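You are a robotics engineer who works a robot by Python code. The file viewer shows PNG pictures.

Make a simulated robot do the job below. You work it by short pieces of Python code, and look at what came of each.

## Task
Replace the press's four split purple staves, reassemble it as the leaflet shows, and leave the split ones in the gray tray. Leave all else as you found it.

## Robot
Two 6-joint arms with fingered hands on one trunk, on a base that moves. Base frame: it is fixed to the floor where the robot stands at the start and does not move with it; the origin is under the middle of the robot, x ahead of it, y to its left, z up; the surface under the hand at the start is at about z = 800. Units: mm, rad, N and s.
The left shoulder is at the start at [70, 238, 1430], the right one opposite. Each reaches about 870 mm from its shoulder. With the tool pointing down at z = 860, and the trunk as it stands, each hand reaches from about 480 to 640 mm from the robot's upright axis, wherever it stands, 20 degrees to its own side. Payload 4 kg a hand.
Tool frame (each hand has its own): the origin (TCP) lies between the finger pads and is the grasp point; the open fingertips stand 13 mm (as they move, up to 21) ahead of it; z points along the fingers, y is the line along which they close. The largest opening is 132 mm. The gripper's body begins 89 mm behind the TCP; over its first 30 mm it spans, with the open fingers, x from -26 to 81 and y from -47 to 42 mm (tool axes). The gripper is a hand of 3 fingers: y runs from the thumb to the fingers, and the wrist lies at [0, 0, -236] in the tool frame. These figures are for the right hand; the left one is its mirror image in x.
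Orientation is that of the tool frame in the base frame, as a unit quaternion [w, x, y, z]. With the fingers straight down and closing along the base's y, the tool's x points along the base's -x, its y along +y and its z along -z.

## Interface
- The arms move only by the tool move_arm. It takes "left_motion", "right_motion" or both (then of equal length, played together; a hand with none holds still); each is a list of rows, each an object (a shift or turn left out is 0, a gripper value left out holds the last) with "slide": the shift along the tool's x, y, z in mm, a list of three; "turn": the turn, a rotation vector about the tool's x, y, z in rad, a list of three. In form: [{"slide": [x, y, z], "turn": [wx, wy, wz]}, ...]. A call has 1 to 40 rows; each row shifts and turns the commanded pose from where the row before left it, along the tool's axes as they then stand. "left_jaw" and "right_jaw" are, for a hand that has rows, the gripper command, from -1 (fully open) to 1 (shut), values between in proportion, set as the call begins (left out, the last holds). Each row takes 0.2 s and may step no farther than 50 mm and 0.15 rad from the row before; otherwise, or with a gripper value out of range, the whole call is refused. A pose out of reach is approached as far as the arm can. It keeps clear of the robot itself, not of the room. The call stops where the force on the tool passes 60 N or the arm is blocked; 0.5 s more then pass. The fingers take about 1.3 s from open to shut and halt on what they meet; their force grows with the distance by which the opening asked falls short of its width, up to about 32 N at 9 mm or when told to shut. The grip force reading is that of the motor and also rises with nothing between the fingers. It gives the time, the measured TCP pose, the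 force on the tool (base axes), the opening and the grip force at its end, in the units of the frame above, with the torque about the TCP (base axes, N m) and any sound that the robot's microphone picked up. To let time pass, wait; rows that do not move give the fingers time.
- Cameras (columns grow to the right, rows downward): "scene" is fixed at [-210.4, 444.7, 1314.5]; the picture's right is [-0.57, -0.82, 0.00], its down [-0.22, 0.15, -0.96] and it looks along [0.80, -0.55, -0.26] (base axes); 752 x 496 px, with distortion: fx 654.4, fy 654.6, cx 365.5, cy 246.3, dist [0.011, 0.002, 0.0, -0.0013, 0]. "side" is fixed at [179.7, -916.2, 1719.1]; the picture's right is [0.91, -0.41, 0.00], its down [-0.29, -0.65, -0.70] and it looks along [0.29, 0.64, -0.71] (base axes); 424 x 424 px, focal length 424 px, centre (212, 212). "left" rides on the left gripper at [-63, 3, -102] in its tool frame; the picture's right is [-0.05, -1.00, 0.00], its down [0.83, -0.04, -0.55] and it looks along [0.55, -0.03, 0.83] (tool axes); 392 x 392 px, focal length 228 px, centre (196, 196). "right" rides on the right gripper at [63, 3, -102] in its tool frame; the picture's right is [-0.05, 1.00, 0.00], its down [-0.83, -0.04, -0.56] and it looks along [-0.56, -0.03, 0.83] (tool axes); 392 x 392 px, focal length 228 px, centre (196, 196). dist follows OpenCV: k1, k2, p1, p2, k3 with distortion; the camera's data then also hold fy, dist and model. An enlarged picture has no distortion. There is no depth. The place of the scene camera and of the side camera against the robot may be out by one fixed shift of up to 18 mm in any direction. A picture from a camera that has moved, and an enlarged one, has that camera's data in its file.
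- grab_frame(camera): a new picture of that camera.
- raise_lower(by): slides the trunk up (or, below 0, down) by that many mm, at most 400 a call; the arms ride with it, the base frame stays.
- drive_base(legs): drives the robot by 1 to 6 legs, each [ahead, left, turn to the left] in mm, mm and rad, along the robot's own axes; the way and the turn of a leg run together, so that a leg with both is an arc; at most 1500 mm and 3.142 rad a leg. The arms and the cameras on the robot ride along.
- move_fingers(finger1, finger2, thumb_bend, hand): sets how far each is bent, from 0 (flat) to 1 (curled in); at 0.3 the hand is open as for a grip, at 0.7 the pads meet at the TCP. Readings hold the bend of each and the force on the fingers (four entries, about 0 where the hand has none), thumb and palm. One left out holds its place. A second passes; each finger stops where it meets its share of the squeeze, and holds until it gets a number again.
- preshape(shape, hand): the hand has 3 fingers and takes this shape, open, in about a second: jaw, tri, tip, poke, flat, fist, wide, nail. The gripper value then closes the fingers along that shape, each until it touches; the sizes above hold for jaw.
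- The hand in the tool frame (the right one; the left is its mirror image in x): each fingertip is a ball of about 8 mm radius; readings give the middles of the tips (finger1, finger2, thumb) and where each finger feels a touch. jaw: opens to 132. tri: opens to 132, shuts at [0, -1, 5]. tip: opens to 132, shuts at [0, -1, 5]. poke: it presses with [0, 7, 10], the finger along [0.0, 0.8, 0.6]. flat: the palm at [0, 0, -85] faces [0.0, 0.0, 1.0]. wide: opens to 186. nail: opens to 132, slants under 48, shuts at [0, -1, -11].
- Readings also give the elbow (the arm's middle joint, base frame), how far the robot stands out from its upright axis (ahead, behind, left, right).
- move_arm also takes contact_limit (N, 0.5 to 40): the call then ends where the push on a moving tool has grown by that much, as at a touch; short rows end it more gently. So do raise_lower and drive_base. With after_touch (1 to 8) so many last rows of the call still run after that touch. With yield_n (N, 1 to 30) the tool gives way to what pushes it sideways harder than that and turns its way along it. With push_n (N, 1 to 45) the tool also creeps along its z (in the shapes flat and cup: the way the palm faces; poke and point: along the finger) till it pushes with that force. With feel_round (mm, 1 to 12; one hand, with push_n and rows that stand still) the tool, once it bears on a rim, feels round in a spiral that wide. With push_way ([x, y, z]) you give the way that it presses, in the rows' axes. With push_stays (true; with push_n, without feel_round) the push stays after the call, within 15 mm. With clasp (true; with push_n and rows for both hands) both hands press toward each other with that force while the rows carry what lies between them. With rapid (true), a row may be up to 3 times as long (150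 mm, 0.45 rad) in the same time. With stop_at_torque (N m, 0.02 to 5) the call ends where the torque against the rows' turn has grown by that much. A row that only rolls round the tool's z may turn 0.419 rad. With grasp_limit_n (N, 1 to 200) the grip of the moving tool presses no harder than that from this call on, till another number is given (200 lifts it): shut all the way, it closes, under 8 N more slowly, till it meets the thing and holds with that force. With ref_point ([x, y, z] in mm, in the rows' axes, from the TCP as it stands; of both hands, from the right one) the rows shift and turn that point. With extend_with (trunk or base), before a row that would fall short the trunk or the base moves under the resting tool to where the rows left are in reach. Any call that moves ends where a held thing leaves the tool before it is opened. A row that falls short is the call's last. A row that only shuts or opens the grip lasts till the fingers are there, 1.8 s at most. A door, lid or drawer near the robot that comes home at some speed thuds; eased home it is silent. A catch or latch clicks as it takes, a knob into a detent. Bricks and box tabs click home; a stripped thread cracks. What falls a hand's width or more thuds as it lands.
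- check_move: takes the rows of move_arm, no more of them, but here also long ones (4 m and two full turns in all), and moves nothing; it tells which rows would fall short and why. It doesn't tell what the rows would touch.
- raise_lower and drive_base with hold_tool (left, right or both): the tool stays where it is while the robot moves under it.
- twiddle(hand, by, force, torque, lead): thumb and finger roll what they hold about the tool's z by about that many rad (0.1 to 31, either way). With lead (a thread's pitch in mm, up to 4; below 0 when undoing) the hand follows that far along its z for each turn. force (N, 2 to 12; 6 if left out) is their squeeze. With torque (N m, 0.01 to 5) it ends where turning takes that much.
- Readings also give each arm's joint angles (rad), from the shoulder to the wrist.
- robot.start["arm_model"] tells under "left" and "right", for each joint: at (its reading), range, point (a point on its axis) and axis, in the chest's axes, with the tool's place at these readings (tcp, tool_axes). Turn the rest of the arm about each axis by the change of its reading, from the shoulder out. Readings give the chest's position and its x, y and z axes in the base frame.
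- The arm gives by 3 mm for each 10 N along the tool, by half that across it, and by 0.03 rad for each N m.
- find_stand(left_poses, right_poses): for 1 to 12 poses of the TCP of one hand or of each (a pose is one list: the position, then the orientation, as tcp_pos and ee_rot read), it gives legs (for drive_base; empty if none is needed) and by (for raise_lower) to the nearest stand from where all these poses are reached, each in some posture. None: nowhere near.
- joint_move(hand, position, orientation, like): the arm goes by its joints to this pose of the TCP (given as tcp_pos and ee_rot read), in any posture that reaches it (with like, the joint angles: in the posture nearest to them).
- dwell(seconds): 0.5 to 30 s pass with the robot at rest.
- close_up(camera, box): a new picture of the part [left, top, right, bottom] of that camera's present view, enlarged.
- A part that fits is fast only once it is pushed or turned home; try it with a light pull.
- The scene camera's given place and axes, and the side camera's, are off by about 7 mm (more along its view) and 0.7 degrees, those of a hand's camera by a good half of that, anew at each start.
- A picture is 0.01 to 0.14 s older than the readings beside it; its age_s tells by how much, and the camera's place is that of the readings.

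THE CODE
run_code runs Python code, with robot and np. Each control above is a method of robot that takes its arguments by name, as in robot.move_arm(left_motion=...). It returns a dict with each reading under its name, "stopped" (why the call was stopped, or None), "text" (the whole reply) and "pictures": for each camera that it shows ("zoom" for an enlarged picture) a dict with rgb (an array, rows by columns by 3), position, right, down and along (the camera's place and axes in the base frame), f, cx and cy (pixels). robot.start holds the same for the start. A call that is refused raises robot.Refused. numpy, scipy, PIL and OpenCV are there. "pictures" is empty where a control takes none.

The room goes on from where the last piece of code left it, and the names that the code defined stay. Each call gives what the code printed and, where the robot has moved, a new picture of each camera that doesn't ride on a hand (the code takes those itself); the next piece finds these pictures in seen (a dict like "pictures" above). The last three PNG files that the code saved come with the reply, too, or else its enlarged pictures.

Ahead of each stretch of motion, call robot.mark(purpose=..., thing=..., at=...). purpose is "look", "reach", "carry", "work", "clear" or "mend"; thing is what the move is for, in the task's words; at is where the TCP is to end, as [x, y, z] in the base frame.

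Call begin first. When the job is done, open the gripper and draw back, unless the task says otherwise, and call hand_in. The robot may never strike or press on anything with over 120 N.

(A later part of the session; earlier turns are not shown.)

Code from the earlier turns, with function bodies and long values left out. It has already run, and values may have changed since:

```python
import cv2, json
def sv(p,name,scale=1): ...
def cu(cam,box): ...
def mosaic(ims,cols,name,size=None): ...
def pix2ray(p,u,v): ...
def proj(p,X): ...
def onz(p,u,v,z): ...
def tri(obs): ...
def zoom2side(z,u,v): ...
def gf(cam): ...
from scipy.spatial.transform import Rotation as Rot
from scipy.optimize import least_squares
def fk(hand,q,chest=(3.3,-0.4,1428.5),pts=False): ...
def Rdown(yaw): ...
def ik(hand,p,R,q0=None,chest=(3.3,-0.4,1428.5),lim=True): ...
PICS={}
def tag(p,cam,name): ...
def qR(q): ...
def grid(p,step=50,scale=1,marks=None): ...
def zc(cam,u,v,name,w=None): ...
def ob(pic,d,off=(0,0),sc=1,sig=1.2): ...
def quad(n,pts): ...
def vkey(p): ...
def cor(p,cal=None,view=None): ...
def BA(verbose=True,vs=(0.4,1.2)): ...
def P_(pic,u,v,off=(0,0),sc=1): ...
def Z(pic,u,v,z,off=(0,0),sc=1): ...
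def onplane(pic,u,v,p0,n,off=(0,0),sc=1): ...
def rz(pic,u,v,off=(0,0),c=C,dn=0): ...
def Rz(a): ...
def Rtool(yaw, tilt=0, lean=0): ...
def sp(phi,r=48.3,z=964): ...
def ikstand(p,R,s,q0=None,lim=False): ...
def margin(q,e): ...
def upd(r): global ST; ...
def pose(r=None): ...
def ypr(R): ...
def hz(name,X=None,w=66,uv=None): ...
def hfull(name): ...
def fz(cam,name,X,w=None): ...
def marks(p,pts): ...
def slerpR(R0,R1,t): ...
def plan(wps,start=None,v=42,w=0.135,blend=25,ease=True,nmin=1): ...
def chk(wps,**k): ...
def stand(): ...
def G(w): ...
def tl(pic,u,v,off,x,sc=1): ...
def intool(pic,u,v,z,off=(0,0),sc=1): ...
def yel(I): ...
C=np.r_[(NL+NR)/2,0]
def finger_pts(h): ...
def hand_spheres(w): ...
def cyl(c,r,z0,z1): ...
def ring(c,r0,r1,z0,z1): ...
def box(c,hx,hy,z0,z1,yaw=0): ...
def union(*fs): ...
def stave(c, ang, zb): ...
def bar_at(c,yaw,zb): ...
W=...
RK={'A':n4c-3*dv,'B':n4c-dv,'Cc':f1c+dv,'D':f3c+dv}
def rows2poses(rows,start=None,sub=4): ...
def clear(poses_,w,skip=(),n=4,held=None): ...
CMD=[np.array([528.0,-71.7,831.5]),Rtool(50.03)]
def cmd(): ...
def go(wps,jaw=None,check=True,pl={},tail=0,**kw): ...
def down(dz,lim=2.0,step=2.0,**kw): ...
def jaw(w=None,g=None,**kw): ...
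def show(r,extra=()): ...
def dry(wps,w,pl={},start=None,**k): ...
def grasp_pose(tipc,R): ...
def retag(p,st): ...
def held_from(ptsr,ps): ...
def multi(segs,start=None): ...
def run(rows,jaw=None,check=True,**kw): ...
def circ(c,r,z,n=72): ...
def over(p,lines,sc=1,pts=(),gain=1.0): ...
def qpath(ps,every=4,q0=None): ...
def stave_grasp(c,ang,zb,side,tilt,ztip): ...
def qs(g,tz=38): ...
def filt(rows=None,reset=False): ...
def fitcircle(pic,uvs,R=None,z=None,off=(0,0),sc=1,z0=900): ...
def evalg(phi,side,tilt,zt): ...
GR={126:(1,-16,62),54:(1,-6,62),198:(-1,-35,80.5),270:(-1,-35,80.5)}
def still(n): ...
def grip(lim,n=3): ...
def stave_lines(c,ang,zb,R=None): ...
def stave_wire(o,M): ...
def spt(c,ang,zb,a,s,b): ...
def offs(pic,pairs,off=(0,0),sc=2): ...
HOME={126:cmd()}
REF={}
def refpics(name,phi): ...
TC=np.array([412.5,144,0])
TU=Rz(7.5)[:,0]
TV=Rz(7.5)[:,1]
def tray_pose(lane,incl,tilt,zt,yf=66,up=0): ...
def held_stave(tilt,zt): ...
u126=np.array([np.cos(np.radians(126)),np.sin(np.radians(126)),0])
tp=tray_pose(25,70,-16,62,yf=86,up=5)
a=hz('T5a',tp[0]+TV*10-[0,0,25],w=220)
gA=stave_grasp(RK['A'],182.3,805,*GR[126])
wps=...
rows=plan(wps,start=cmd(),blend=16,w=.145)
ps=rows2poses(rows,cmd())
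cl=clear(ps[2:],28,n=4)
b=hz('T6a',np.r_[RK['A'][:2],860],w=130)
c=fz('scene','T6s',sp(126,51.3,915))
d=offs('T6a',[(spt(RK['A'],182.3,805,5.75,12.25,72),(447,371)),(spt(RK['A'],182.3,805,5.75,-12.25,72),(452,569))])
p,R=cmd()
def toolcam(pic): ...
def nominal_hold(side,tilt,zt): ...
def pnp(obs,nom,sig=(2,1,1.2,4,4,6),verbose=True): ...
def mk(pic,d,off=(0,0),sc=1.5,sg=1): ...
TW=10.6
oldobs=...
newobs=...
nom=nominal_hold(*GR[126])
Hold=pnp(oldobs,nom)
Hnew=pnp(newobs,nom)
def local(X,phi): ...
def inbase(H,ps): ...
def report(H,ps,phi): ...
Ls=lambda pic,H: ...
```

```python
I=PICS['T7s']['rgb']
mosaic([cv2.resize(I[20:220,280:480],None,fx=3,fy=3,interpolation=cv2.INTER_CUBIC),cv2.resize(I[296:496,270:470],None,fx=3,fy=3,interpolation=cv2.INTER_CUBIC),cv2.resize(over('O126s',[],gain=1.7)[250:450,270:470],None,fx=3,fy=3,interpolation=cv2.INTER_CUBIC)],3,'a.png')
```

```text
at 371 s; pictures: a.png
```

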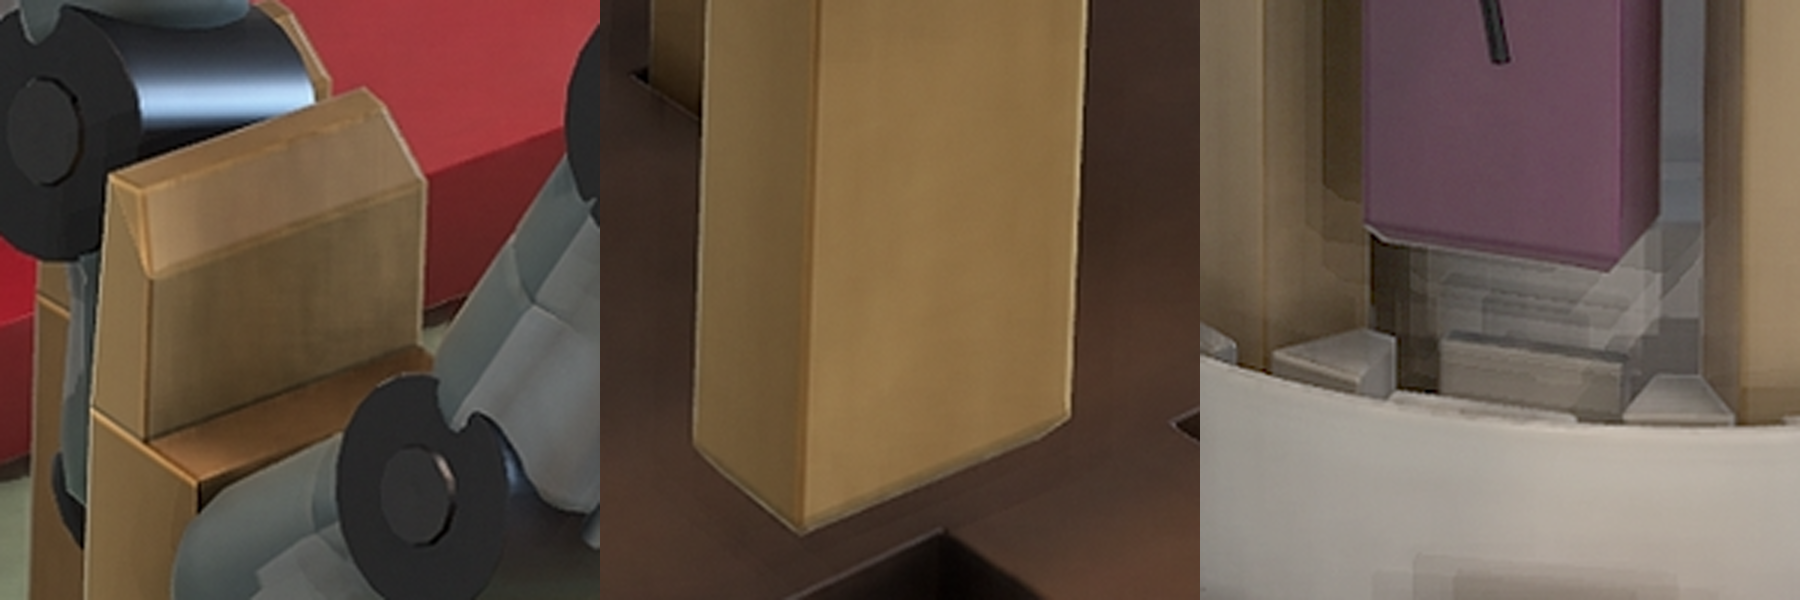

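```python
def SH(k,sh):
    a,s,b=k; th,hw,hs,ht,tw,b0,hc=sh
    A={'o':th,'i':-th,'t':-.25,'p':-2.8}[a]; B={'f':b0,'s':hs,'h':ht,'c':hc}[b]; return np.array([A,s*(tw if b=='h' else hw),B])
hobs=[('T7t',('o',1,'s'),(959,261)),('T7t',('i',1,'s'),(827,264)),('T7t',('o',-1,'s'),(946,428)),('T7t',('i',1,'h'),(828,435)),('T7t',('p',1,'h'),(863,434)),('T7t',('i',-1,'h'),(831,577)),('T7t',('p',-1,'h'),(861,575)),('T7t',('t',1,'c'),(898,379)),('T7a',('o',1,'f'),(1500-588,138)),('T7a',('i',1,'f'),(1432-588,139))]
sobs=[(('i',-1,'h'),(109,177),(280,20)),(('p',-1,'h'),(139,191),(280,20)),(('i',1,'h'),(364,87),(280,20)),(('p',1,'h'),(383,104),(280,20)),(('t',-1,'c'),(150,279),(280,20)),(('t',1,'c'),(425,183),(280,20)),(('t',-1,'s'),(146,441),(280,20)),(('i',-1,'s'),(91,407),(280,20)),(('o',-1,'s'),(197,483),(280,20)),(('i',-1,'f'),(95,445),(270,296)),(('o',-1,'f'),(203,529),(270,296)),(('o',1,'f'),(470,417),(270,296))]
ps7=(PICS['T7t']['tcp'],PICS['T7t']['R']); sh0=np.array([5.75,12.25,72,91,10.6,1.5,85.3])
def res(x):
    M=nom[1]@Rot.from_rotvec(np.radians(x[3:6])).as_matrix(); piv=np.array([0,0,60.]); o=nom[0]+nom[1]@(piv+x[:3])-M@piv; sh=x[6:13]; r=[]
    for pic,k,(u,v) in hobs: r.append(proj(toolcam(pic),o+M@SH(k,sh))-[(u-588+.5)/1.5-.5,(v+.5)/1.5-.5])
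    Re=Rot.from_rotvec(np.radians(x[16:19])).as_matrix()
    for k,(u,v),(ox,oy) in sobs: r.append(proj(cor('T7s'),ps7[0]+x[13:16]+Re@ps7[1]@(o+M@SH(k,sh)))-[ox+(u+.5)/3-.5,oy+(v+.5)/3-.5])
    return np.array(r)
s=least_squares(lambda x:np.r_[res(x).ravel()/.7,(x[8]-72)/.01,x[13:16]/1.0,x[16:19]/.15,x[:6]/5],np.r_[np.zeros(6),sh0,np.zeros(6)])
print(s.x,np.round(res(s.x),1).tolist()); SHP=s.x[6:13].copy()
```

```text
[ 0.16 -0.64  0.36  0.28  0.95 -3.83  5.91 12.38 72.   90.03 11.33  2.14 85.02 -0.08  0.58 -0.63 -0.15  0.09  0.09] [[0.4, 1.3], [0.2, -0.2], [-1.0, -0.5], [-1.2, 0.1], [1.3, 0.5], [0.0, -0.6], [1.9, 0.4], [-1.9, -0.9], [0.5, 0.2], [-0.0, -0.6], [0.5, -0.9], [-0.2, 0.6], [-0.7, 0.4], [2.4, 0.7], [-0.7, -0.8], [-0.7, -0.8], [-1.1, 0.8], [0.4, 0.5], [0.5, -0.4], [0.7, 0.3], [-0.8, -0.6], [-0.2, 0.0]]
at 371 s; pictures: none, as the robot has not moved
```

```python
def mk(pic,d,off=(0,0),sc=1.5): return [(pic,SH(k,SHP),uv,off,sc) for k,uv in d.items()]
oldobs=mk('O126t',{('o',1,'s'):(359,256),('i',1,'s'):(226,262),('o',-1,'s'):(359,422),('i',1,'h'):(226,434),('p',1,'h'):(262,432),('i',-1,'h'):(245,574),('p',-1,'h'):(275,572)})+mk('O126f',{('o',1,'f'):(304,181)},sc=1.3)
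newobs=[(pic,SH(k,SHP),uv,(588,0),1.5) for pic,k,uv in hobs]
Hold=pnp(oldobs,nom); Hnew=pnp(newobs,nom)
report(Hold,(PICS['O126t']['tcp'],PICS['O126t']['R']),126)
PROF=np.array([(-5.9,2.1),(5.9,2.1),(5.9,72),(-.25,72),(-.25,85),(-2.8,90),(-5.9,90),(-5.9,85),(-5.9,2.1)])
def stave_wire(o,M):
    L=[np.array([o+M@[a,s*(11.3 if b>89 else 12.4),b] for a,b in PROF]) for s in (-1,1)]
    return L+[np.array([L[0][i],L[1][i]]) for i in (0,1,2,3,5,6)]
def tool_for(H,phi,rad,tan,zb,yaw=0):
    u=Rz(phi); M=Rz(phi+yaw); o=C+u@[rad,tan,zb]; R=M@H[1].T; return o-R@H[0],R
def held_of(H): return np.array([(H[0]+H[1]@[0,s,b]).tolist()+[5.9] for s in (-6.5,0,6.5) for b in np.linspace(6.5,80,14)])
hv=tool_for(Hnew,126,51.3,0,909); print(hv[0],ypr(hv[1]),REF[126][0],ypr(REF[126][1]))
p,R=cmd()
wps=[(p+[10,0,45],R),((470,-55,1000),Rtool(68,-16)),(hv[0]+u126*28+[-18,0,52],slerpR(hv[1],Rtool(60,-16),.15)),(hv[0]+u126*5+[0,0,32],hv[1]),(hv[0]+u126*1+[0,0,12],hv[1]),hv]
rows=plan(wps,start=cmd(),blend=12,v=36); ps=rows2poses(rows,cmd()); cl=clear(ps,11,held=held_of(Hnew),n=6); print(len(rows),cl); print([np.round(q[0]-hv[0],1) for q in ps[-17::4]])
```

```text
dev(a,s,b,rx,ry,rz) [-0.23 -0.38  0.1   0.3   0.68 -0.68] sd [0.05 0.22 0.2  0.13 0.09 0.24] res [[0.1, 0.6], [0.5, 0.2], [-0.1, 0.1], [-1.3, -0.6], [0.4, -0.2], [-0.6, -0.2], [1.2, 0.3], [-0.1, -0.2]]
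dev(a,s,b,rx,ry,rz) [ 0.15 -0.53  0.47  0.18  1.   -3.87] sd [0.07 0.25 0.22 0.15 0.12 0.27] res [[0.5, 1.2], [0.1, -0.3], [-1.0, -0.3], [-1.1, -0.0], [1.4, 0.4], [-0.0, -0.3], [1.9, 0.7], [-1.8, -1.1], [0.3, 0.4], [-0.3, -0.5]]
foot (radial,tang,z) [ 50.97   0.39 910.22] axes dev deg (about radial,tang,z) [ 0.16  0.9  -0.95]
[ 617.   -127.46  975.13] [ 39.58 -16.21  -1.03] [ 616.28 -126.61  976.67] [ 35.83 -16.16   0.25]
12 [(5.0, 'sieve', 'held', 48), (6.7, 's162', 'held', 48), (6.7, 's90', 'held', 48), (15.2, 'rack', 'held', 0), (17.3, 'pan', 'held', 48), (21.6, 'newCc', 'held', 14)]
[array([-65.2,  36.3,  44.6]), array([-34.2,  22.1,  49.7]), array([-7.7,  6.7, 34. ]), array([-0.8,  1.1, 12.1]), array([-0., -0.,  0.])]
at 371 s; pictures: none, as the robot has not moved
```

```python
rows=multi([(wps[:4],dict(blend=12,v=38)),(wps[4:],dict(blend=6,v=12))])
robot.mark(purpose='carry',thing='new stave',at=[round(float(a)) for a in hv[0]-[0,0,30]])
run(rows)
refpics('N126',126)
ps_=(PICS['N126f']['tcp'],PICS['N126f']['R']); report(Hnew,ps_,126)
mosaic([over('O126f',[],1.5,gain=1.6),over('N126f',[],1.5,gain=1.6),cv2.resize(over('O126s',[],gain=1.7)[230:430,270:470],(588,588),interpolation=cv2.INTER_CUBIC),cv2.resize(over('N126s',[],gain=1.7)[230:430,270:470],(588,588),interpolation=cv2.INTER_CUBIC)],2,'a.png')
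```

```text
t 374.2 stop: None | pos [ 618.  -126.4  974.8] ypr [ 39.66 -16.35  -0.95] F [0.3, 0.6, 0.3] T [-0.02, -0.02, 0.02] w 8.0 gf 14.2
   q [-0.021, 0.777, 0.0, 1.541, 0.874, -1.258, -1.868] chest z 1466.8 tips [[12.4, 11.0, 5.0], [-12.4, 10.8, 5.1], [0.4, -11.6, 4.0]] ff [5.7, 6.8, 0.1, 0.0, 12.4, 0.1]
    right_touch : [[11.3, 5.9, 5.8], [-11.3, 5.2, 4.6], [-0.6, -6.4, 3.9]]
   rows 15 err [ 0.99  1.05 -0.33]
foot (radial,tang,z) [ 51.72  -1.38 908.66] axes dev deg (about radial,tang,z) [-0.13  0.05  0.06]
at 374 s; pictures: scene, side, a.png
```

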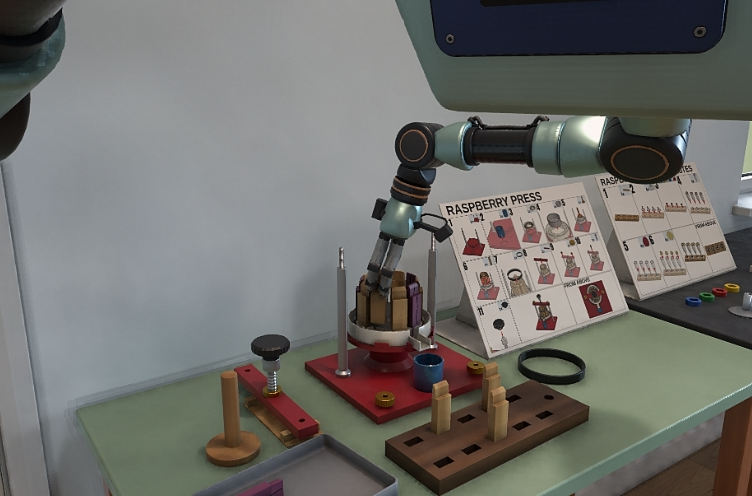

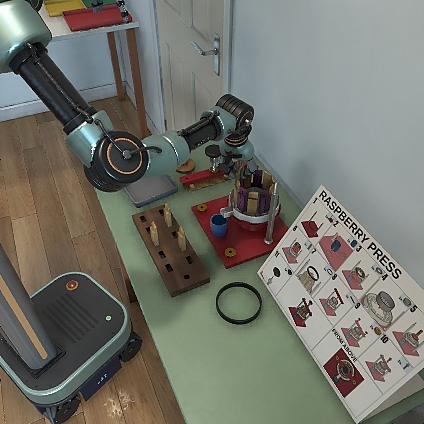

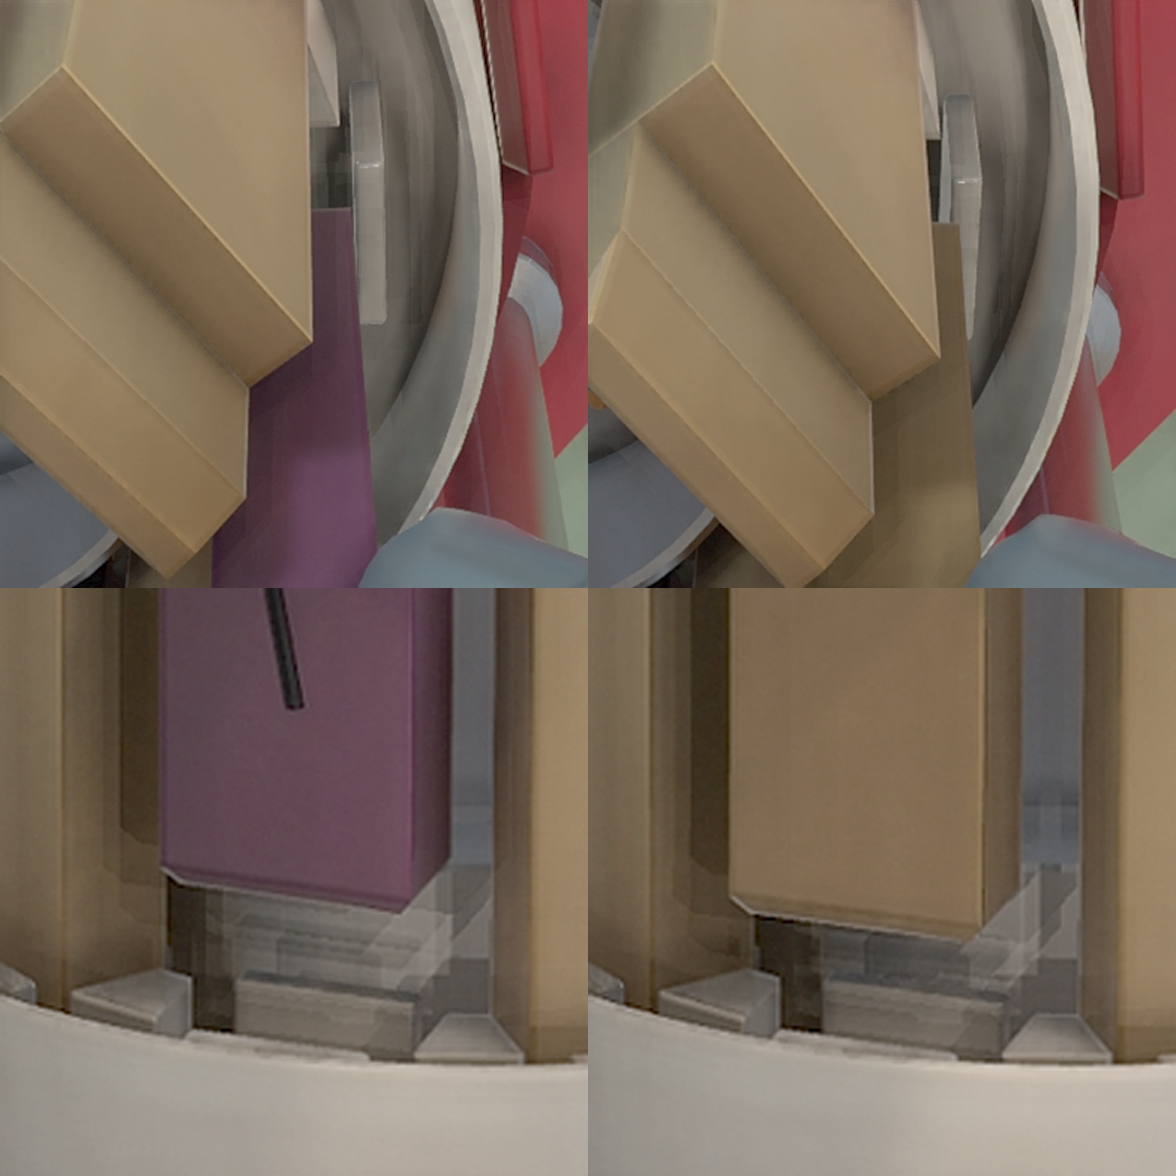

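```python
for pic,ft,zf,wl in (('O126f',(351,209),912.3,[(355,164),(384,163),(386,323)]),('N126f',(371,224),909.9,[(364,180),(392,180)])):
    F=local(Z(pic,*ft,zf,sc=1.5),126); Wl=[local(Z(pic,u,v,896.6,sc=1.5),126) for u,v in wl]; print(F,Wl,F-Wl[1])
mosaic([over('N126t',stave_wire(*inbase(Hnew,(PICS['N126t']['tcp'],PICS['N126t']['R']))),1.5,gain=1.6),over('N126t',[],1.5,gain=1.6)],2,'a.png')
```

```text
[ 57.15  12.63 912.3 ] [array([ 57.76,   8.9 , 896.6 ]), array([ 60.63,   8.85, 896.6 ]), array([ 60.52,  -8.79, 896.6 ])] [-3.49  3.78 15.7 ]
[ 58.11  10.49 909.9 ] [array([ 58.17,   7.87, 896.6 ]), array([ 60.93,   7.89, 896.6 ])] [-2.81  2.61 13.3 ]
at 374 s; pictures: a.png
```

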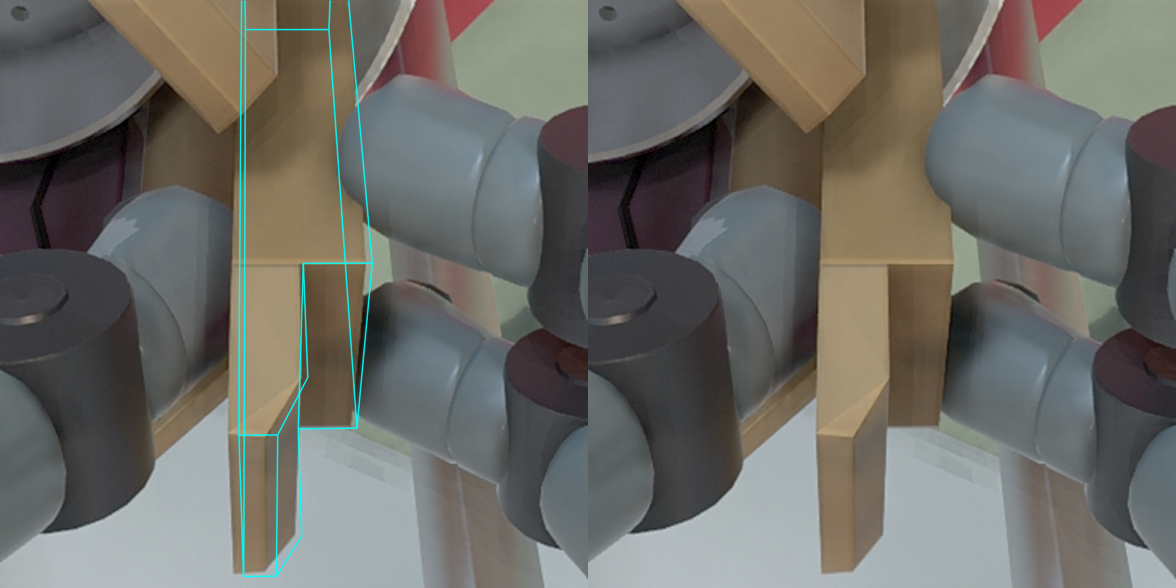

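```python
def insert(phi,dr,dt,dz,lim=3,pre=6,dyaw=0):
    p,R=cmd(); dd=Rz(phi)@[dr,dt,0]; R2=Rz(dyaw)@R
    rows=multi([([(p+dd+[0,0,-pre],R2)],dict(v=pre/2+.5,ease=False,nmin=2)),([(p+dd+[0,0,-dz],R2)],dict(v=3,ease=False))])
    r=upd(robot.move_arm(right_motion=rows,contact_limit=lim)); show(r)
    if r['stopped']: CMD[0]=np.r_[(p+dd)[:2],pose()[0][2]]; CMD[1]=R2; filt()
    else: filt(rows)
    print('went down',p[2]-pose()[0][2]); return r
robot.mark(purpose='carry',thing='new stave',at=[617,-127,946])
insert(126,-.6,1.3,32)
c=fz('scene','I126s',sp(126,51.3,935)); a=hz('I126',sp(126,51.3,925),w=160)
mosaic([over(c,[],gain=1.4)[:,128:624],over(a,[],496/392,gain=1.5)],2,'a.png')
```

```text
t 377.1 stop: stopped in row 11 (right hand): the force on the tool changed by as much as was asked; the commanded pose now lies on the row's line, as far along as the tool got | pos [ 616.5 -126.8  946.8] ypr [ 39.68 -16.31  -0.84] F [0.3, 0.3, 0.5] T [0.02, -0.02, -0.01] w 7.9 gf 13.9
   q [-0.01, 0.717, 0.0, 1.468, 0.833, -1.216, -1.923] chest z 1466.8 tips [[12.4, 11.0, 5.0], [-12.4, 10.8, 5.1], [0.4, -11.6, 4.0]] ff [5.7, 6.8, 0.0, 0.0, 12.6, 0.0]
    right_touch : [[11.0, 5.9, 5.1], [-10.5, 5.0, 4.6], [-0.2, -5.6, 4.4]]
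went down 28.067375792324924
at 377 s; pictures: scene, side, a.png
```

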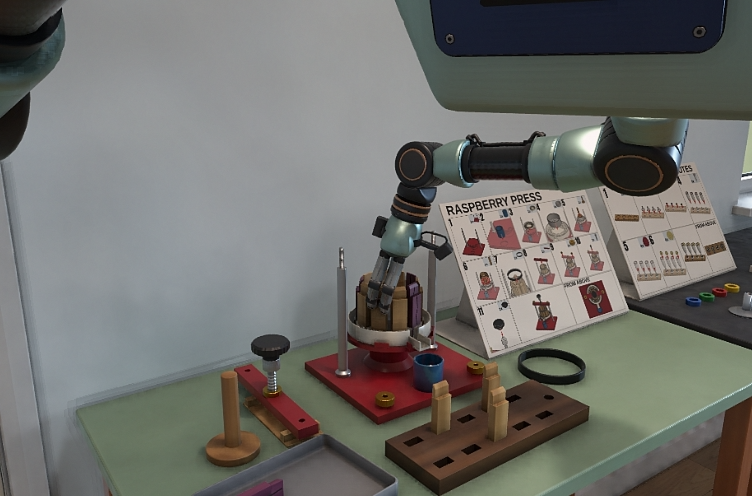

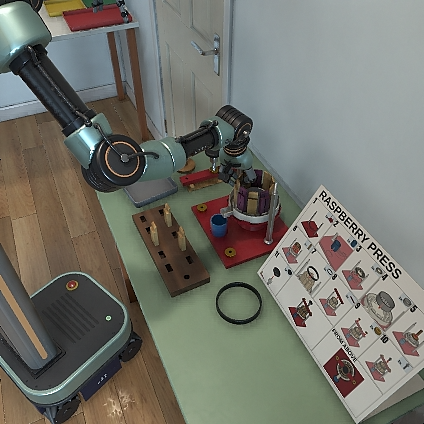

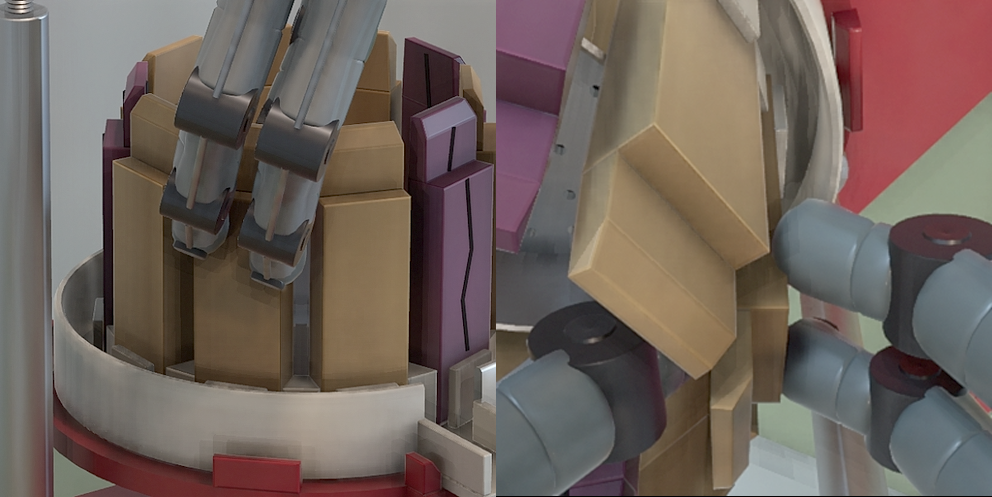

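```python
W['s126']=stave(sp(126,51.3),126,879.5); W['old1']=box(TC+TU*25+TV*41,13,46,803,828,7.5)
g=stave_grasp(sp(54,51.3),54,879.5,*GR[54]); p,R=cmd()
wps=[(p+[0,0,46],R),(sp(115,22,1002),Rtool(22,-13)),(sp(75,14,1004),Rtool(-12,-9)),(g[0]+[-4,-6,52],Rtool(-33,-6)),(g[0]+[0,0,42],g[1])]
rows=plan(wps,start=cmd(),blend=10,v=30); ps=rows2poses(rows,cmd()); cl=clear(ps,28,n=5); print(len(rows),cl); assert cl[0][0]>4
robot.mark(purpose='clear',thing='new stave',at=[617,-127,990])
jaw(28)
robot.mark(purpose='reach',thing='split purple stave',at=[round(float(a)) for a in g[0]])
run(rows)
c54=sp(54,51.3)
b=hz('U1a',sp(54,51.3,935),w=130); c=fz('scene','U1s',sp(126,51.3,935))
mosaic([over(b,stave_lines(c54,54,879.5),2,gain=1.6),over(c,[],gain=1.3)],2,'a.png')
```

```text
13 [(7.4, 'postL', 'f1', 40), (7.5, 's126', 'f1tip', 0), (13.0, 's54', 'thtip', 52), (13.6, 's162', 'f1tip', 0), (13.7, 's90', 'thtip', 0)]
t 378.3 stop: None | pos [ 616.2 -126.7  946.4] ypr [ 39.66 -16.35  -0.95] F [0.5, 0.7, -0.2] T [0.03, -0.03, 0.0] w 27.7 gf 0.1
   q [-0.01, 0.716, 0.0, 1.466, 0.833, -1.216, -1.923] chest z 1466.8 tips [[11.8, 21.7, 4.8], [-12.0, 22.2, 5.5], [-0.8, -22.7, 3.9]] ff [0.0, 0.1, 0.0, 0.0, 0.1, 0.1]
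    right_mean force : [0.19, 0.04, 0.56]
t 381.5 stop: None | pos [ 676.9 -124.5  986.2] ypr [-35.94  -5.73  -0.17] F [0.4, 0.0, -0.3] T [-0.01, -0.05, -0.01] w 28.0 gf 0.1
   q [0.405, 0.534, 0.0, 1.203, 0.414, -1.587, -0.696] chest z 1466.6 tips [[11.8, 21.7, 4.8], [-12.0, 22.2, 5.5], [-0.8, -22.7, 3.9]] ff [0.0, 0.0, 0.1, 0.1, 0.0, 0.0]
   rows 13 err [-1.07  1.04 -1.94]
at 381 s; pictures: scene, side, a.png
```

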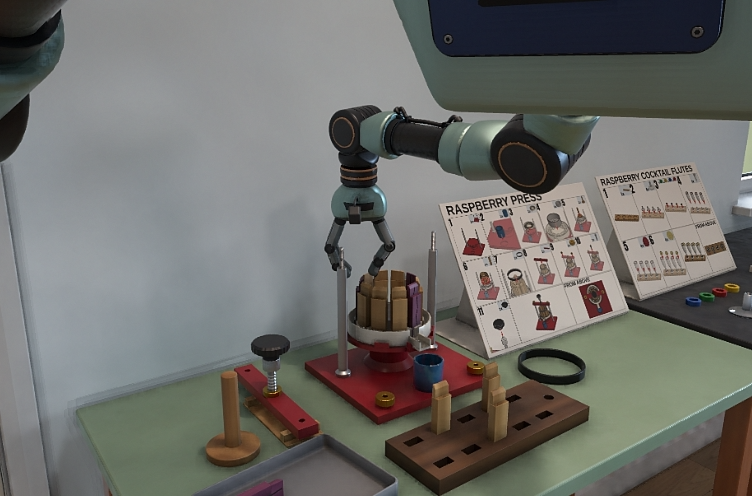

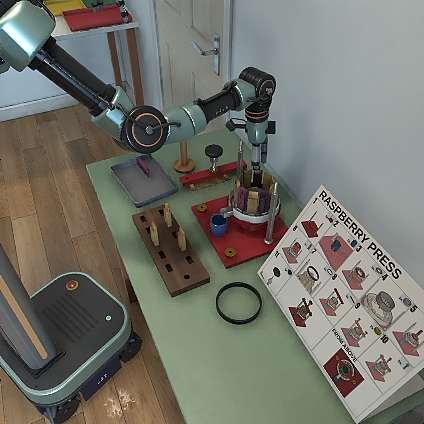

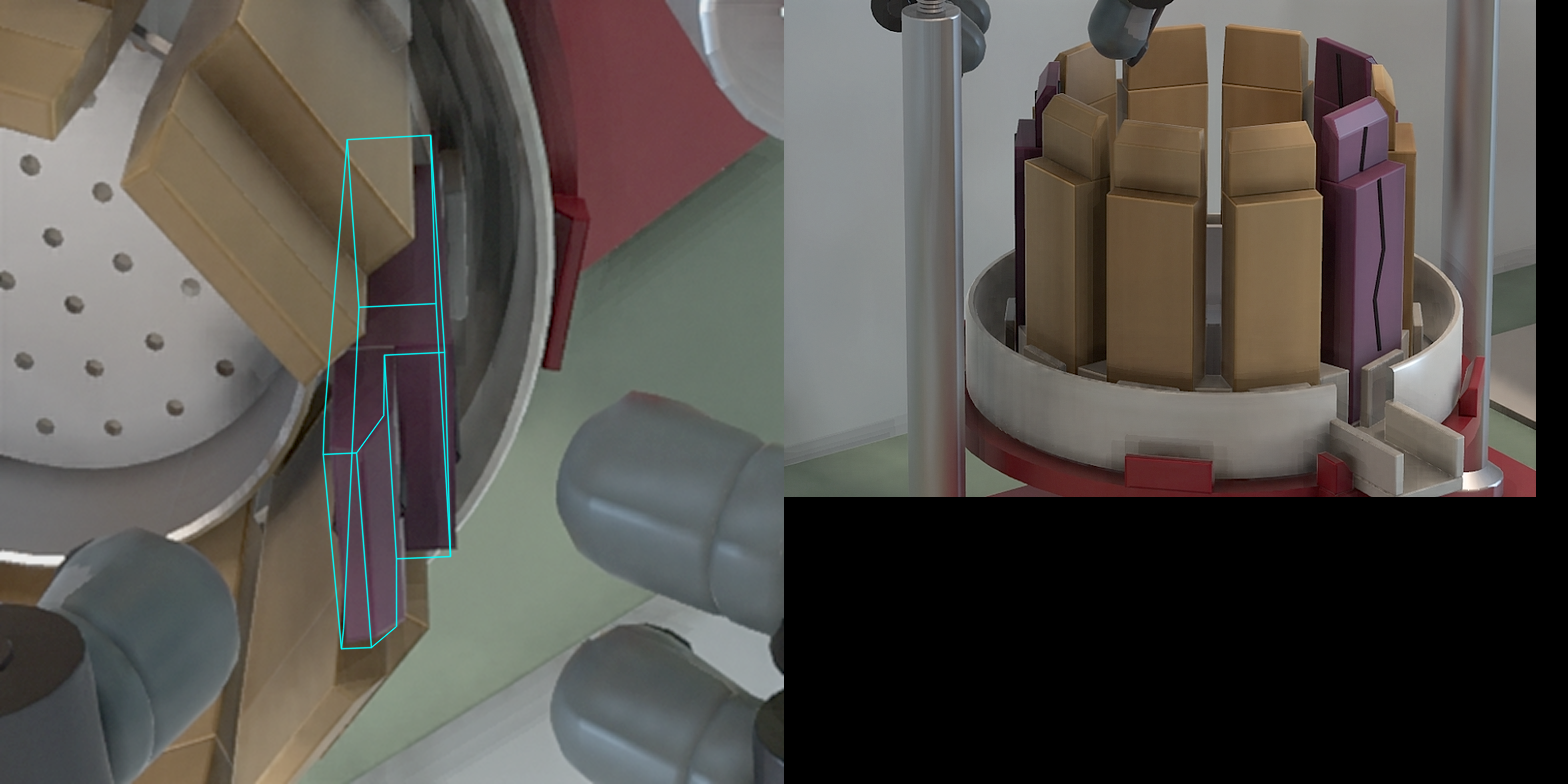

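```python
d=offs('U1a',[(spt(c54,54,879.5,5.9,12.4,72),(453,344)),(spt(c54,54,879.5,5.9,-12.4,72),(456,548))])
d[2]=0
print(clear([(g[0]+d+[0,0,z],g[1]) for z in range(0,44,4)],28,n=3))
r=go([(g[0]+d+[0,0,25],g[1]),(g[0]+d,g[1])],pl=dict(v=5,blend=6),contact_limit=4)
assert not r['stopped']
grip(14,4); HOME[54]=cmd()
robot.mark(purpose='work',thing='split purple stave',at=[round(float(a)) for a in g[0]+[0,0,30]])
p,R=cmd()
go([(p+[0,0,30],R)],pl=dict(v=5),contact_limit=8)
refpics('O54',54); REF[54]=cmd()
mosaic([over('O54t',[],1.5,gain=1.7),over('O54f',[],1.5,gain=1.9),over('O54d',[],588/424,gain=1.4)],3,'a.png')
```

```text
offsets [[-0.12, 1.22], [-0.44, 1.19]]
   shift in commanded frame [-0.45  1.06  0.3 ]
[(7.7, 's54', 'thtip', 3), (9.0, 'postL', 'cam', 0), (13.3, 's90', 'thtip', 0)]
t 383.8 stop: None | pos [ 677.9 -126.2  946.9] ypr [-35.83  -6.09  -0.16] F [-0.2, -0.5, 0.2] T [-0.01, 0.01, -0.01] w 28.0 gf 0.0
   q [0.414, 0.49, 0.0, 1.075, 0.37, -1.466, -0.73] chest z 1466.6 tips [[11.8, 21.7, 4.8], [-12.0, 22.2, 5.5], [-0.8, -22.7, 3.9]] ff [0.0, 0.1, 0.0, 0.1, 0.1, 0.1]
   rows 10 err [ 0.16 -1.49  0.63]
t 385.5 stop: None | pos [ 678.2 -126.3  947. ] ypr [-35.83  -6.2   -0.2 ] F [0.5, -1.1, -0.3] T [-0.04, -0.06, 0.0] w 8.0 gf 14.1
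   q [0.414, 0.492, 0.0, 1.075, 0.368, -1.466, -0.73] chest z 1466.6 tips [[12.2, 12.2, 5.9], [-11.8, 11.2, 5.2], [0.3, -11.8, 4.2]] ff [5.7, 7.1, 0.0, 0.0, 12.8, 0.0]
    right_mean force : [-0.01, 0.17, -0.01]
    right_touch : [[11.8, 7.5, 5.3], [-10.9, 6.1, 4.9], [-0.4, -6.7, 3.7]]
t 387.6 stop: None | pos [ 679.1 -124.5  976.3] ypr [-35.83  -6.09  -0.16] F [0.5, 0.2, 0.0] T [-0.09, -0.04, 0.01] w 7.9 gf 13.8
   q [0.407, 0.52, 0.0, 1.171, 0.394, -1.552, -0.705] chest z 1466.6 tips [[12.2, 12.2, 5.9], [-11.8, 11.2, 5.2], [0.3, -11.8, 4.2]] ff [5.8, 7.1, 0.0, 0.0, 13.1, 0.0]
    right_touch : [[12.0, 6.6, 5.0], [-11.7, 5.7, 4.8], [0.6, -6.1, 3.7]]
   rows 8 err [ 1.17  1.13 -0.38]
at 388 s; pictures: scene, side, a.png
```

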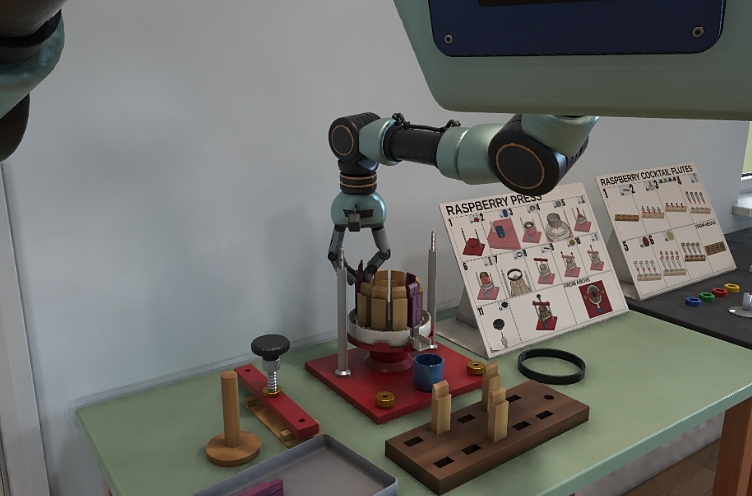

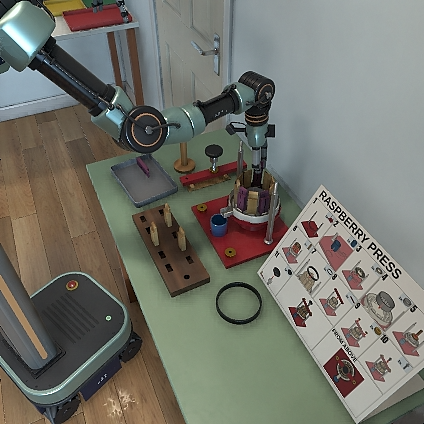

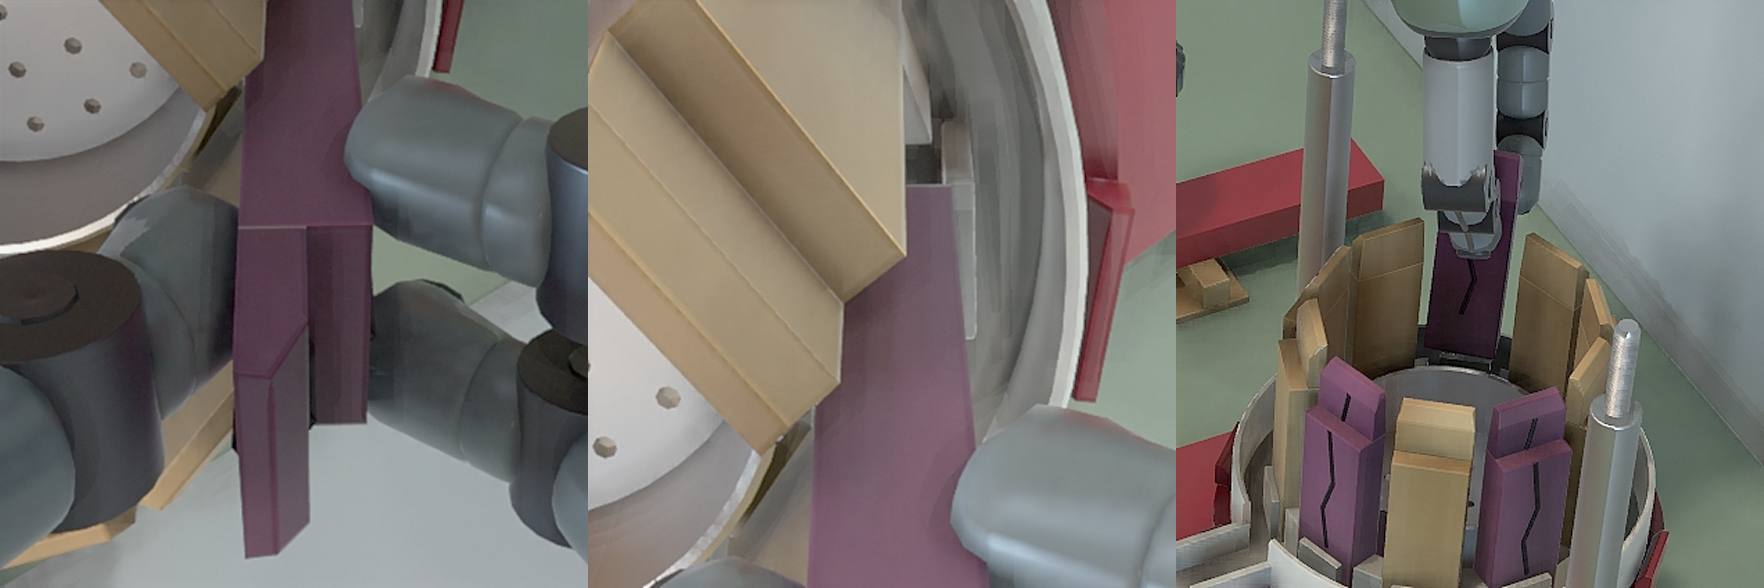

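```python
del W['s54']
hs=held_stave(-6,62); p,R=cmd()
tp=tray_pose(-20,66,-6,62,yf=86,up=4)
rows=multi([([(p+Rz(54)@[2,0,30],R),(p+Rz(54)@[2,0,78],R)],dict(v=28,blend=6)),([((600,-115,1054),Rtool(-48,2)),((505,-20,1020),Rtool(-66,22)),((420,120,930),Rtool(-80,48)),(tp[0]+[0,0,25],tp[1]),tp],dict(blend=18))])
ps=rows2poses(rows,cmd()); cl=clear(ps[:-4],11,held=held_stave(-6,62),n=6); print(len(rows),cl,clear([(tp[0]-[0,0,5],tp[1])],22,n=3)); assert cl[0][0]>3
robot.mark(purpose='carry',thing='split purple stave',at=[round(float(a)) for a in tp[0]])
run(rows)
down(10,lim=1.2,step=1.5)
a=hz('U4a',tp[0]+TV*20-[0,0,20],w=240)
mosaic([over(a,[],1.3)],1,'a.png')
```

```text
18 [(5.6, 'sieve', 'held', 0), (6.9, 's90', 'held', 0), (7.2, 's18', 'held', 0), (9.2, 'tray', 'held', 68), (16.7, 's126', 'held', 24), (17.1, 'old1', 'f2', 68)] [(-2.8, 'old1', 'f2', 0), (9.9, 'tray', 'th', 0), (14.0, 'newCc', 'wrist', 0)]
t 392.4 stop: None | pos [388.1 172.8 845.6] ypr [-83.27  59.92   0.99] F [0.2, -0.4, 0.1] T [-0.04, -0.01, 0.02] w 8.1 gf 13.6
   q [-0.087, 0.124, 0.0, 1.134, 1.339, -1.129, -0.363] chest z 1466.0 tips [[12.2, 12.2, 5.9], [-11.8, 11.2, 5.2], [0.3, -11.8, 4.2]] ff [5.7, 7.1, 0.0, 0.0, 12.8, 0.1]
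    right_touch : [[11.8, 6.9, 5.2], [-11.5, 5.6, 4.9], [-0.2, -6.7, 3.8]]
   rows 18 err [-0.63  1.48 -0.2 ]
t 394.2 stop: stopped in row 7 (right hand): the force on the tool changed by as much as was asked; the commanded pose now lies on the row's line, as far along as the tool got | pos [388.8 171.2 839.1] ypr [-83.33  59.95   0.92] F [0.4, 0.7, 0.5] T [0.07, 0.03, 0.0] w 8.0 gf 14.3
   q [-0.072, 0.124, 0.0, 1.093, 1.351, -1.126, -0.393] chest z 1466.0 tips [[12.1, 11.5, 4.2], [-12.5, 11.6, 5.9], [0.3, -11.8, 4.2]] ff [6.5, 6.7, 0.1, 0.0, 13.1, 0.1]
    right_touch : [[12.8, 6.5, 4.1], [-11.4, 6.0, 5.3], [0.2, -6.4, 4.4]]
at 394 s; pictures: scene, side, a.png
```

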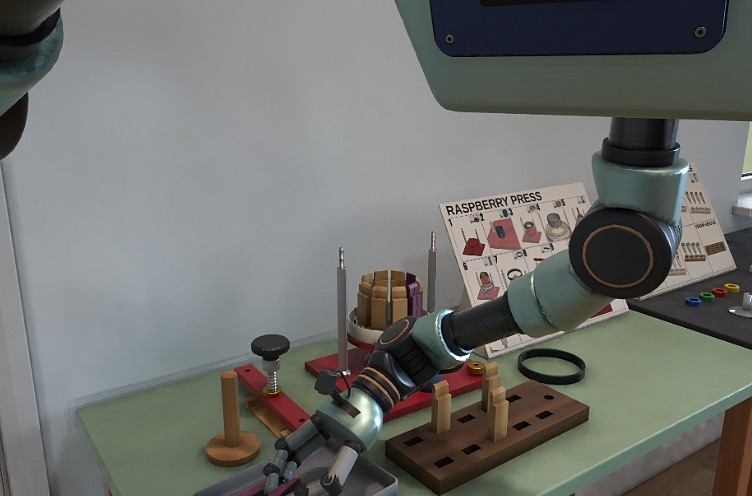

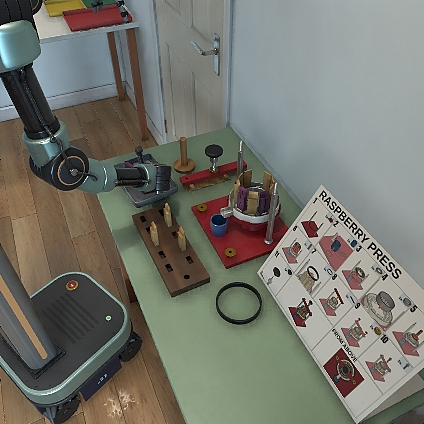

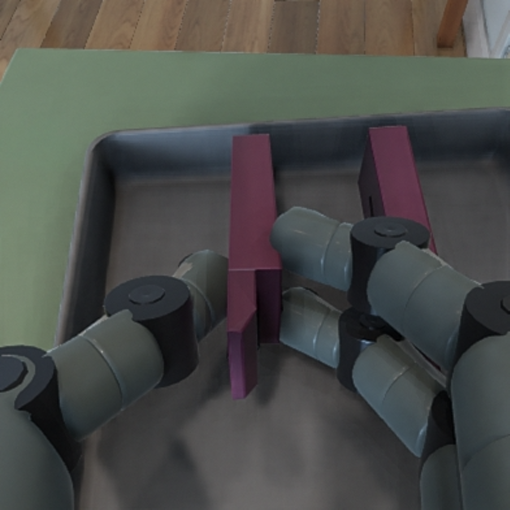

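```python
robot.mark(purpose='clear',thing='split purple stave',at=[389,171,839])
jaw(18)
a=hz('U5a',tp[0]+TV*10-[0,0,25],w=240)
W['old1']=box(TC+TU*25+TV*41,7,46,803,828,7.5); W['old2']=box(TC-TU*20+TV*41,7,46,803,828,7.5)
gA=stave_grasp(RK['Cc'],182.3,805,*GR[54]); p,R=cmd()
wps=[(p+[0,-6,32],R),((398,90,915),Rtool(-40,34)),((410,-20,945),Rtool(35,6)),(gA[0]+[0,3,60],Rtool(85,-5)),(gA[0]+[0,0,43],gA[1])]
rows=plan(wps,start=cmd(),blend=16,w=.145); ps=rows2poses(rows,cmd()); cl=clear(ps[3:],28,n=4); print(len(rows),cl); assert cl[0][0]>4
robot.mark(purpose='reach',thing='new stave',at=[round(float(a)) for a in gA[0]])
run(rows,jaw=G(28))
b=hz('U6a',np.r_[RK['Cc'][:2],860],w=130)
mosaic([over(b,stave_lines(RK['Cc'],182.3,805),2,gain=1.3),over(a,[],1)],2,'a.png')
```

```text
t 395.5 stop: None | pos [388.8 171.  838.9] ypr [-83.25  59.88   0.79] F [-0.2, -0.9, -0.3] T [-0.02, 0.03, -0.02] w 16.8 gf 0.1
   q [-0.073, 0.124, 0.0, 1.094, 1.349, -1.124, -0.393] chest z 1466.0 tips [[11.7, 16.1, 3.7], [-12.4, 17.5, 6.3], [0.7, -18.4, 4.3]] ff [0.1, 0.1, 0.0, 0.0, 0.0, 0.0]
    right_mean force : [0.13, -0.13, 0.25]
25 [(11.1, 'old1', 'f2', 0), (11.6, 'old2', 'f2tip', 0), (13.3, 'newCc', 'thtip', 97), (19.5, 'tray', 'thtip', 0)]
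t 401.0 stop: None | pos [412.4 -87.  915. ] ypr [92.12 -5.83  0.27] F [0.0, -0.3, -0.7] T [0.0, 0.06, -0.02] w 26.5 gf 0.1
   q [-0.429, 0.599, 0.0, 1.941, 0.625, -1.389, -2.55] chest z 1466.7 tips [[12.0, 22.4, 4.6], [-11.8, 22.6, 5.6], [1.0, -23.4, 3.6]] ff [0.0, 0.0, 0.0, 0.1, 0.0, 0.0]
   rows 25 err [-1.2  -0.    0.23]
at 401 s; pictures: scene, side, a.png
```

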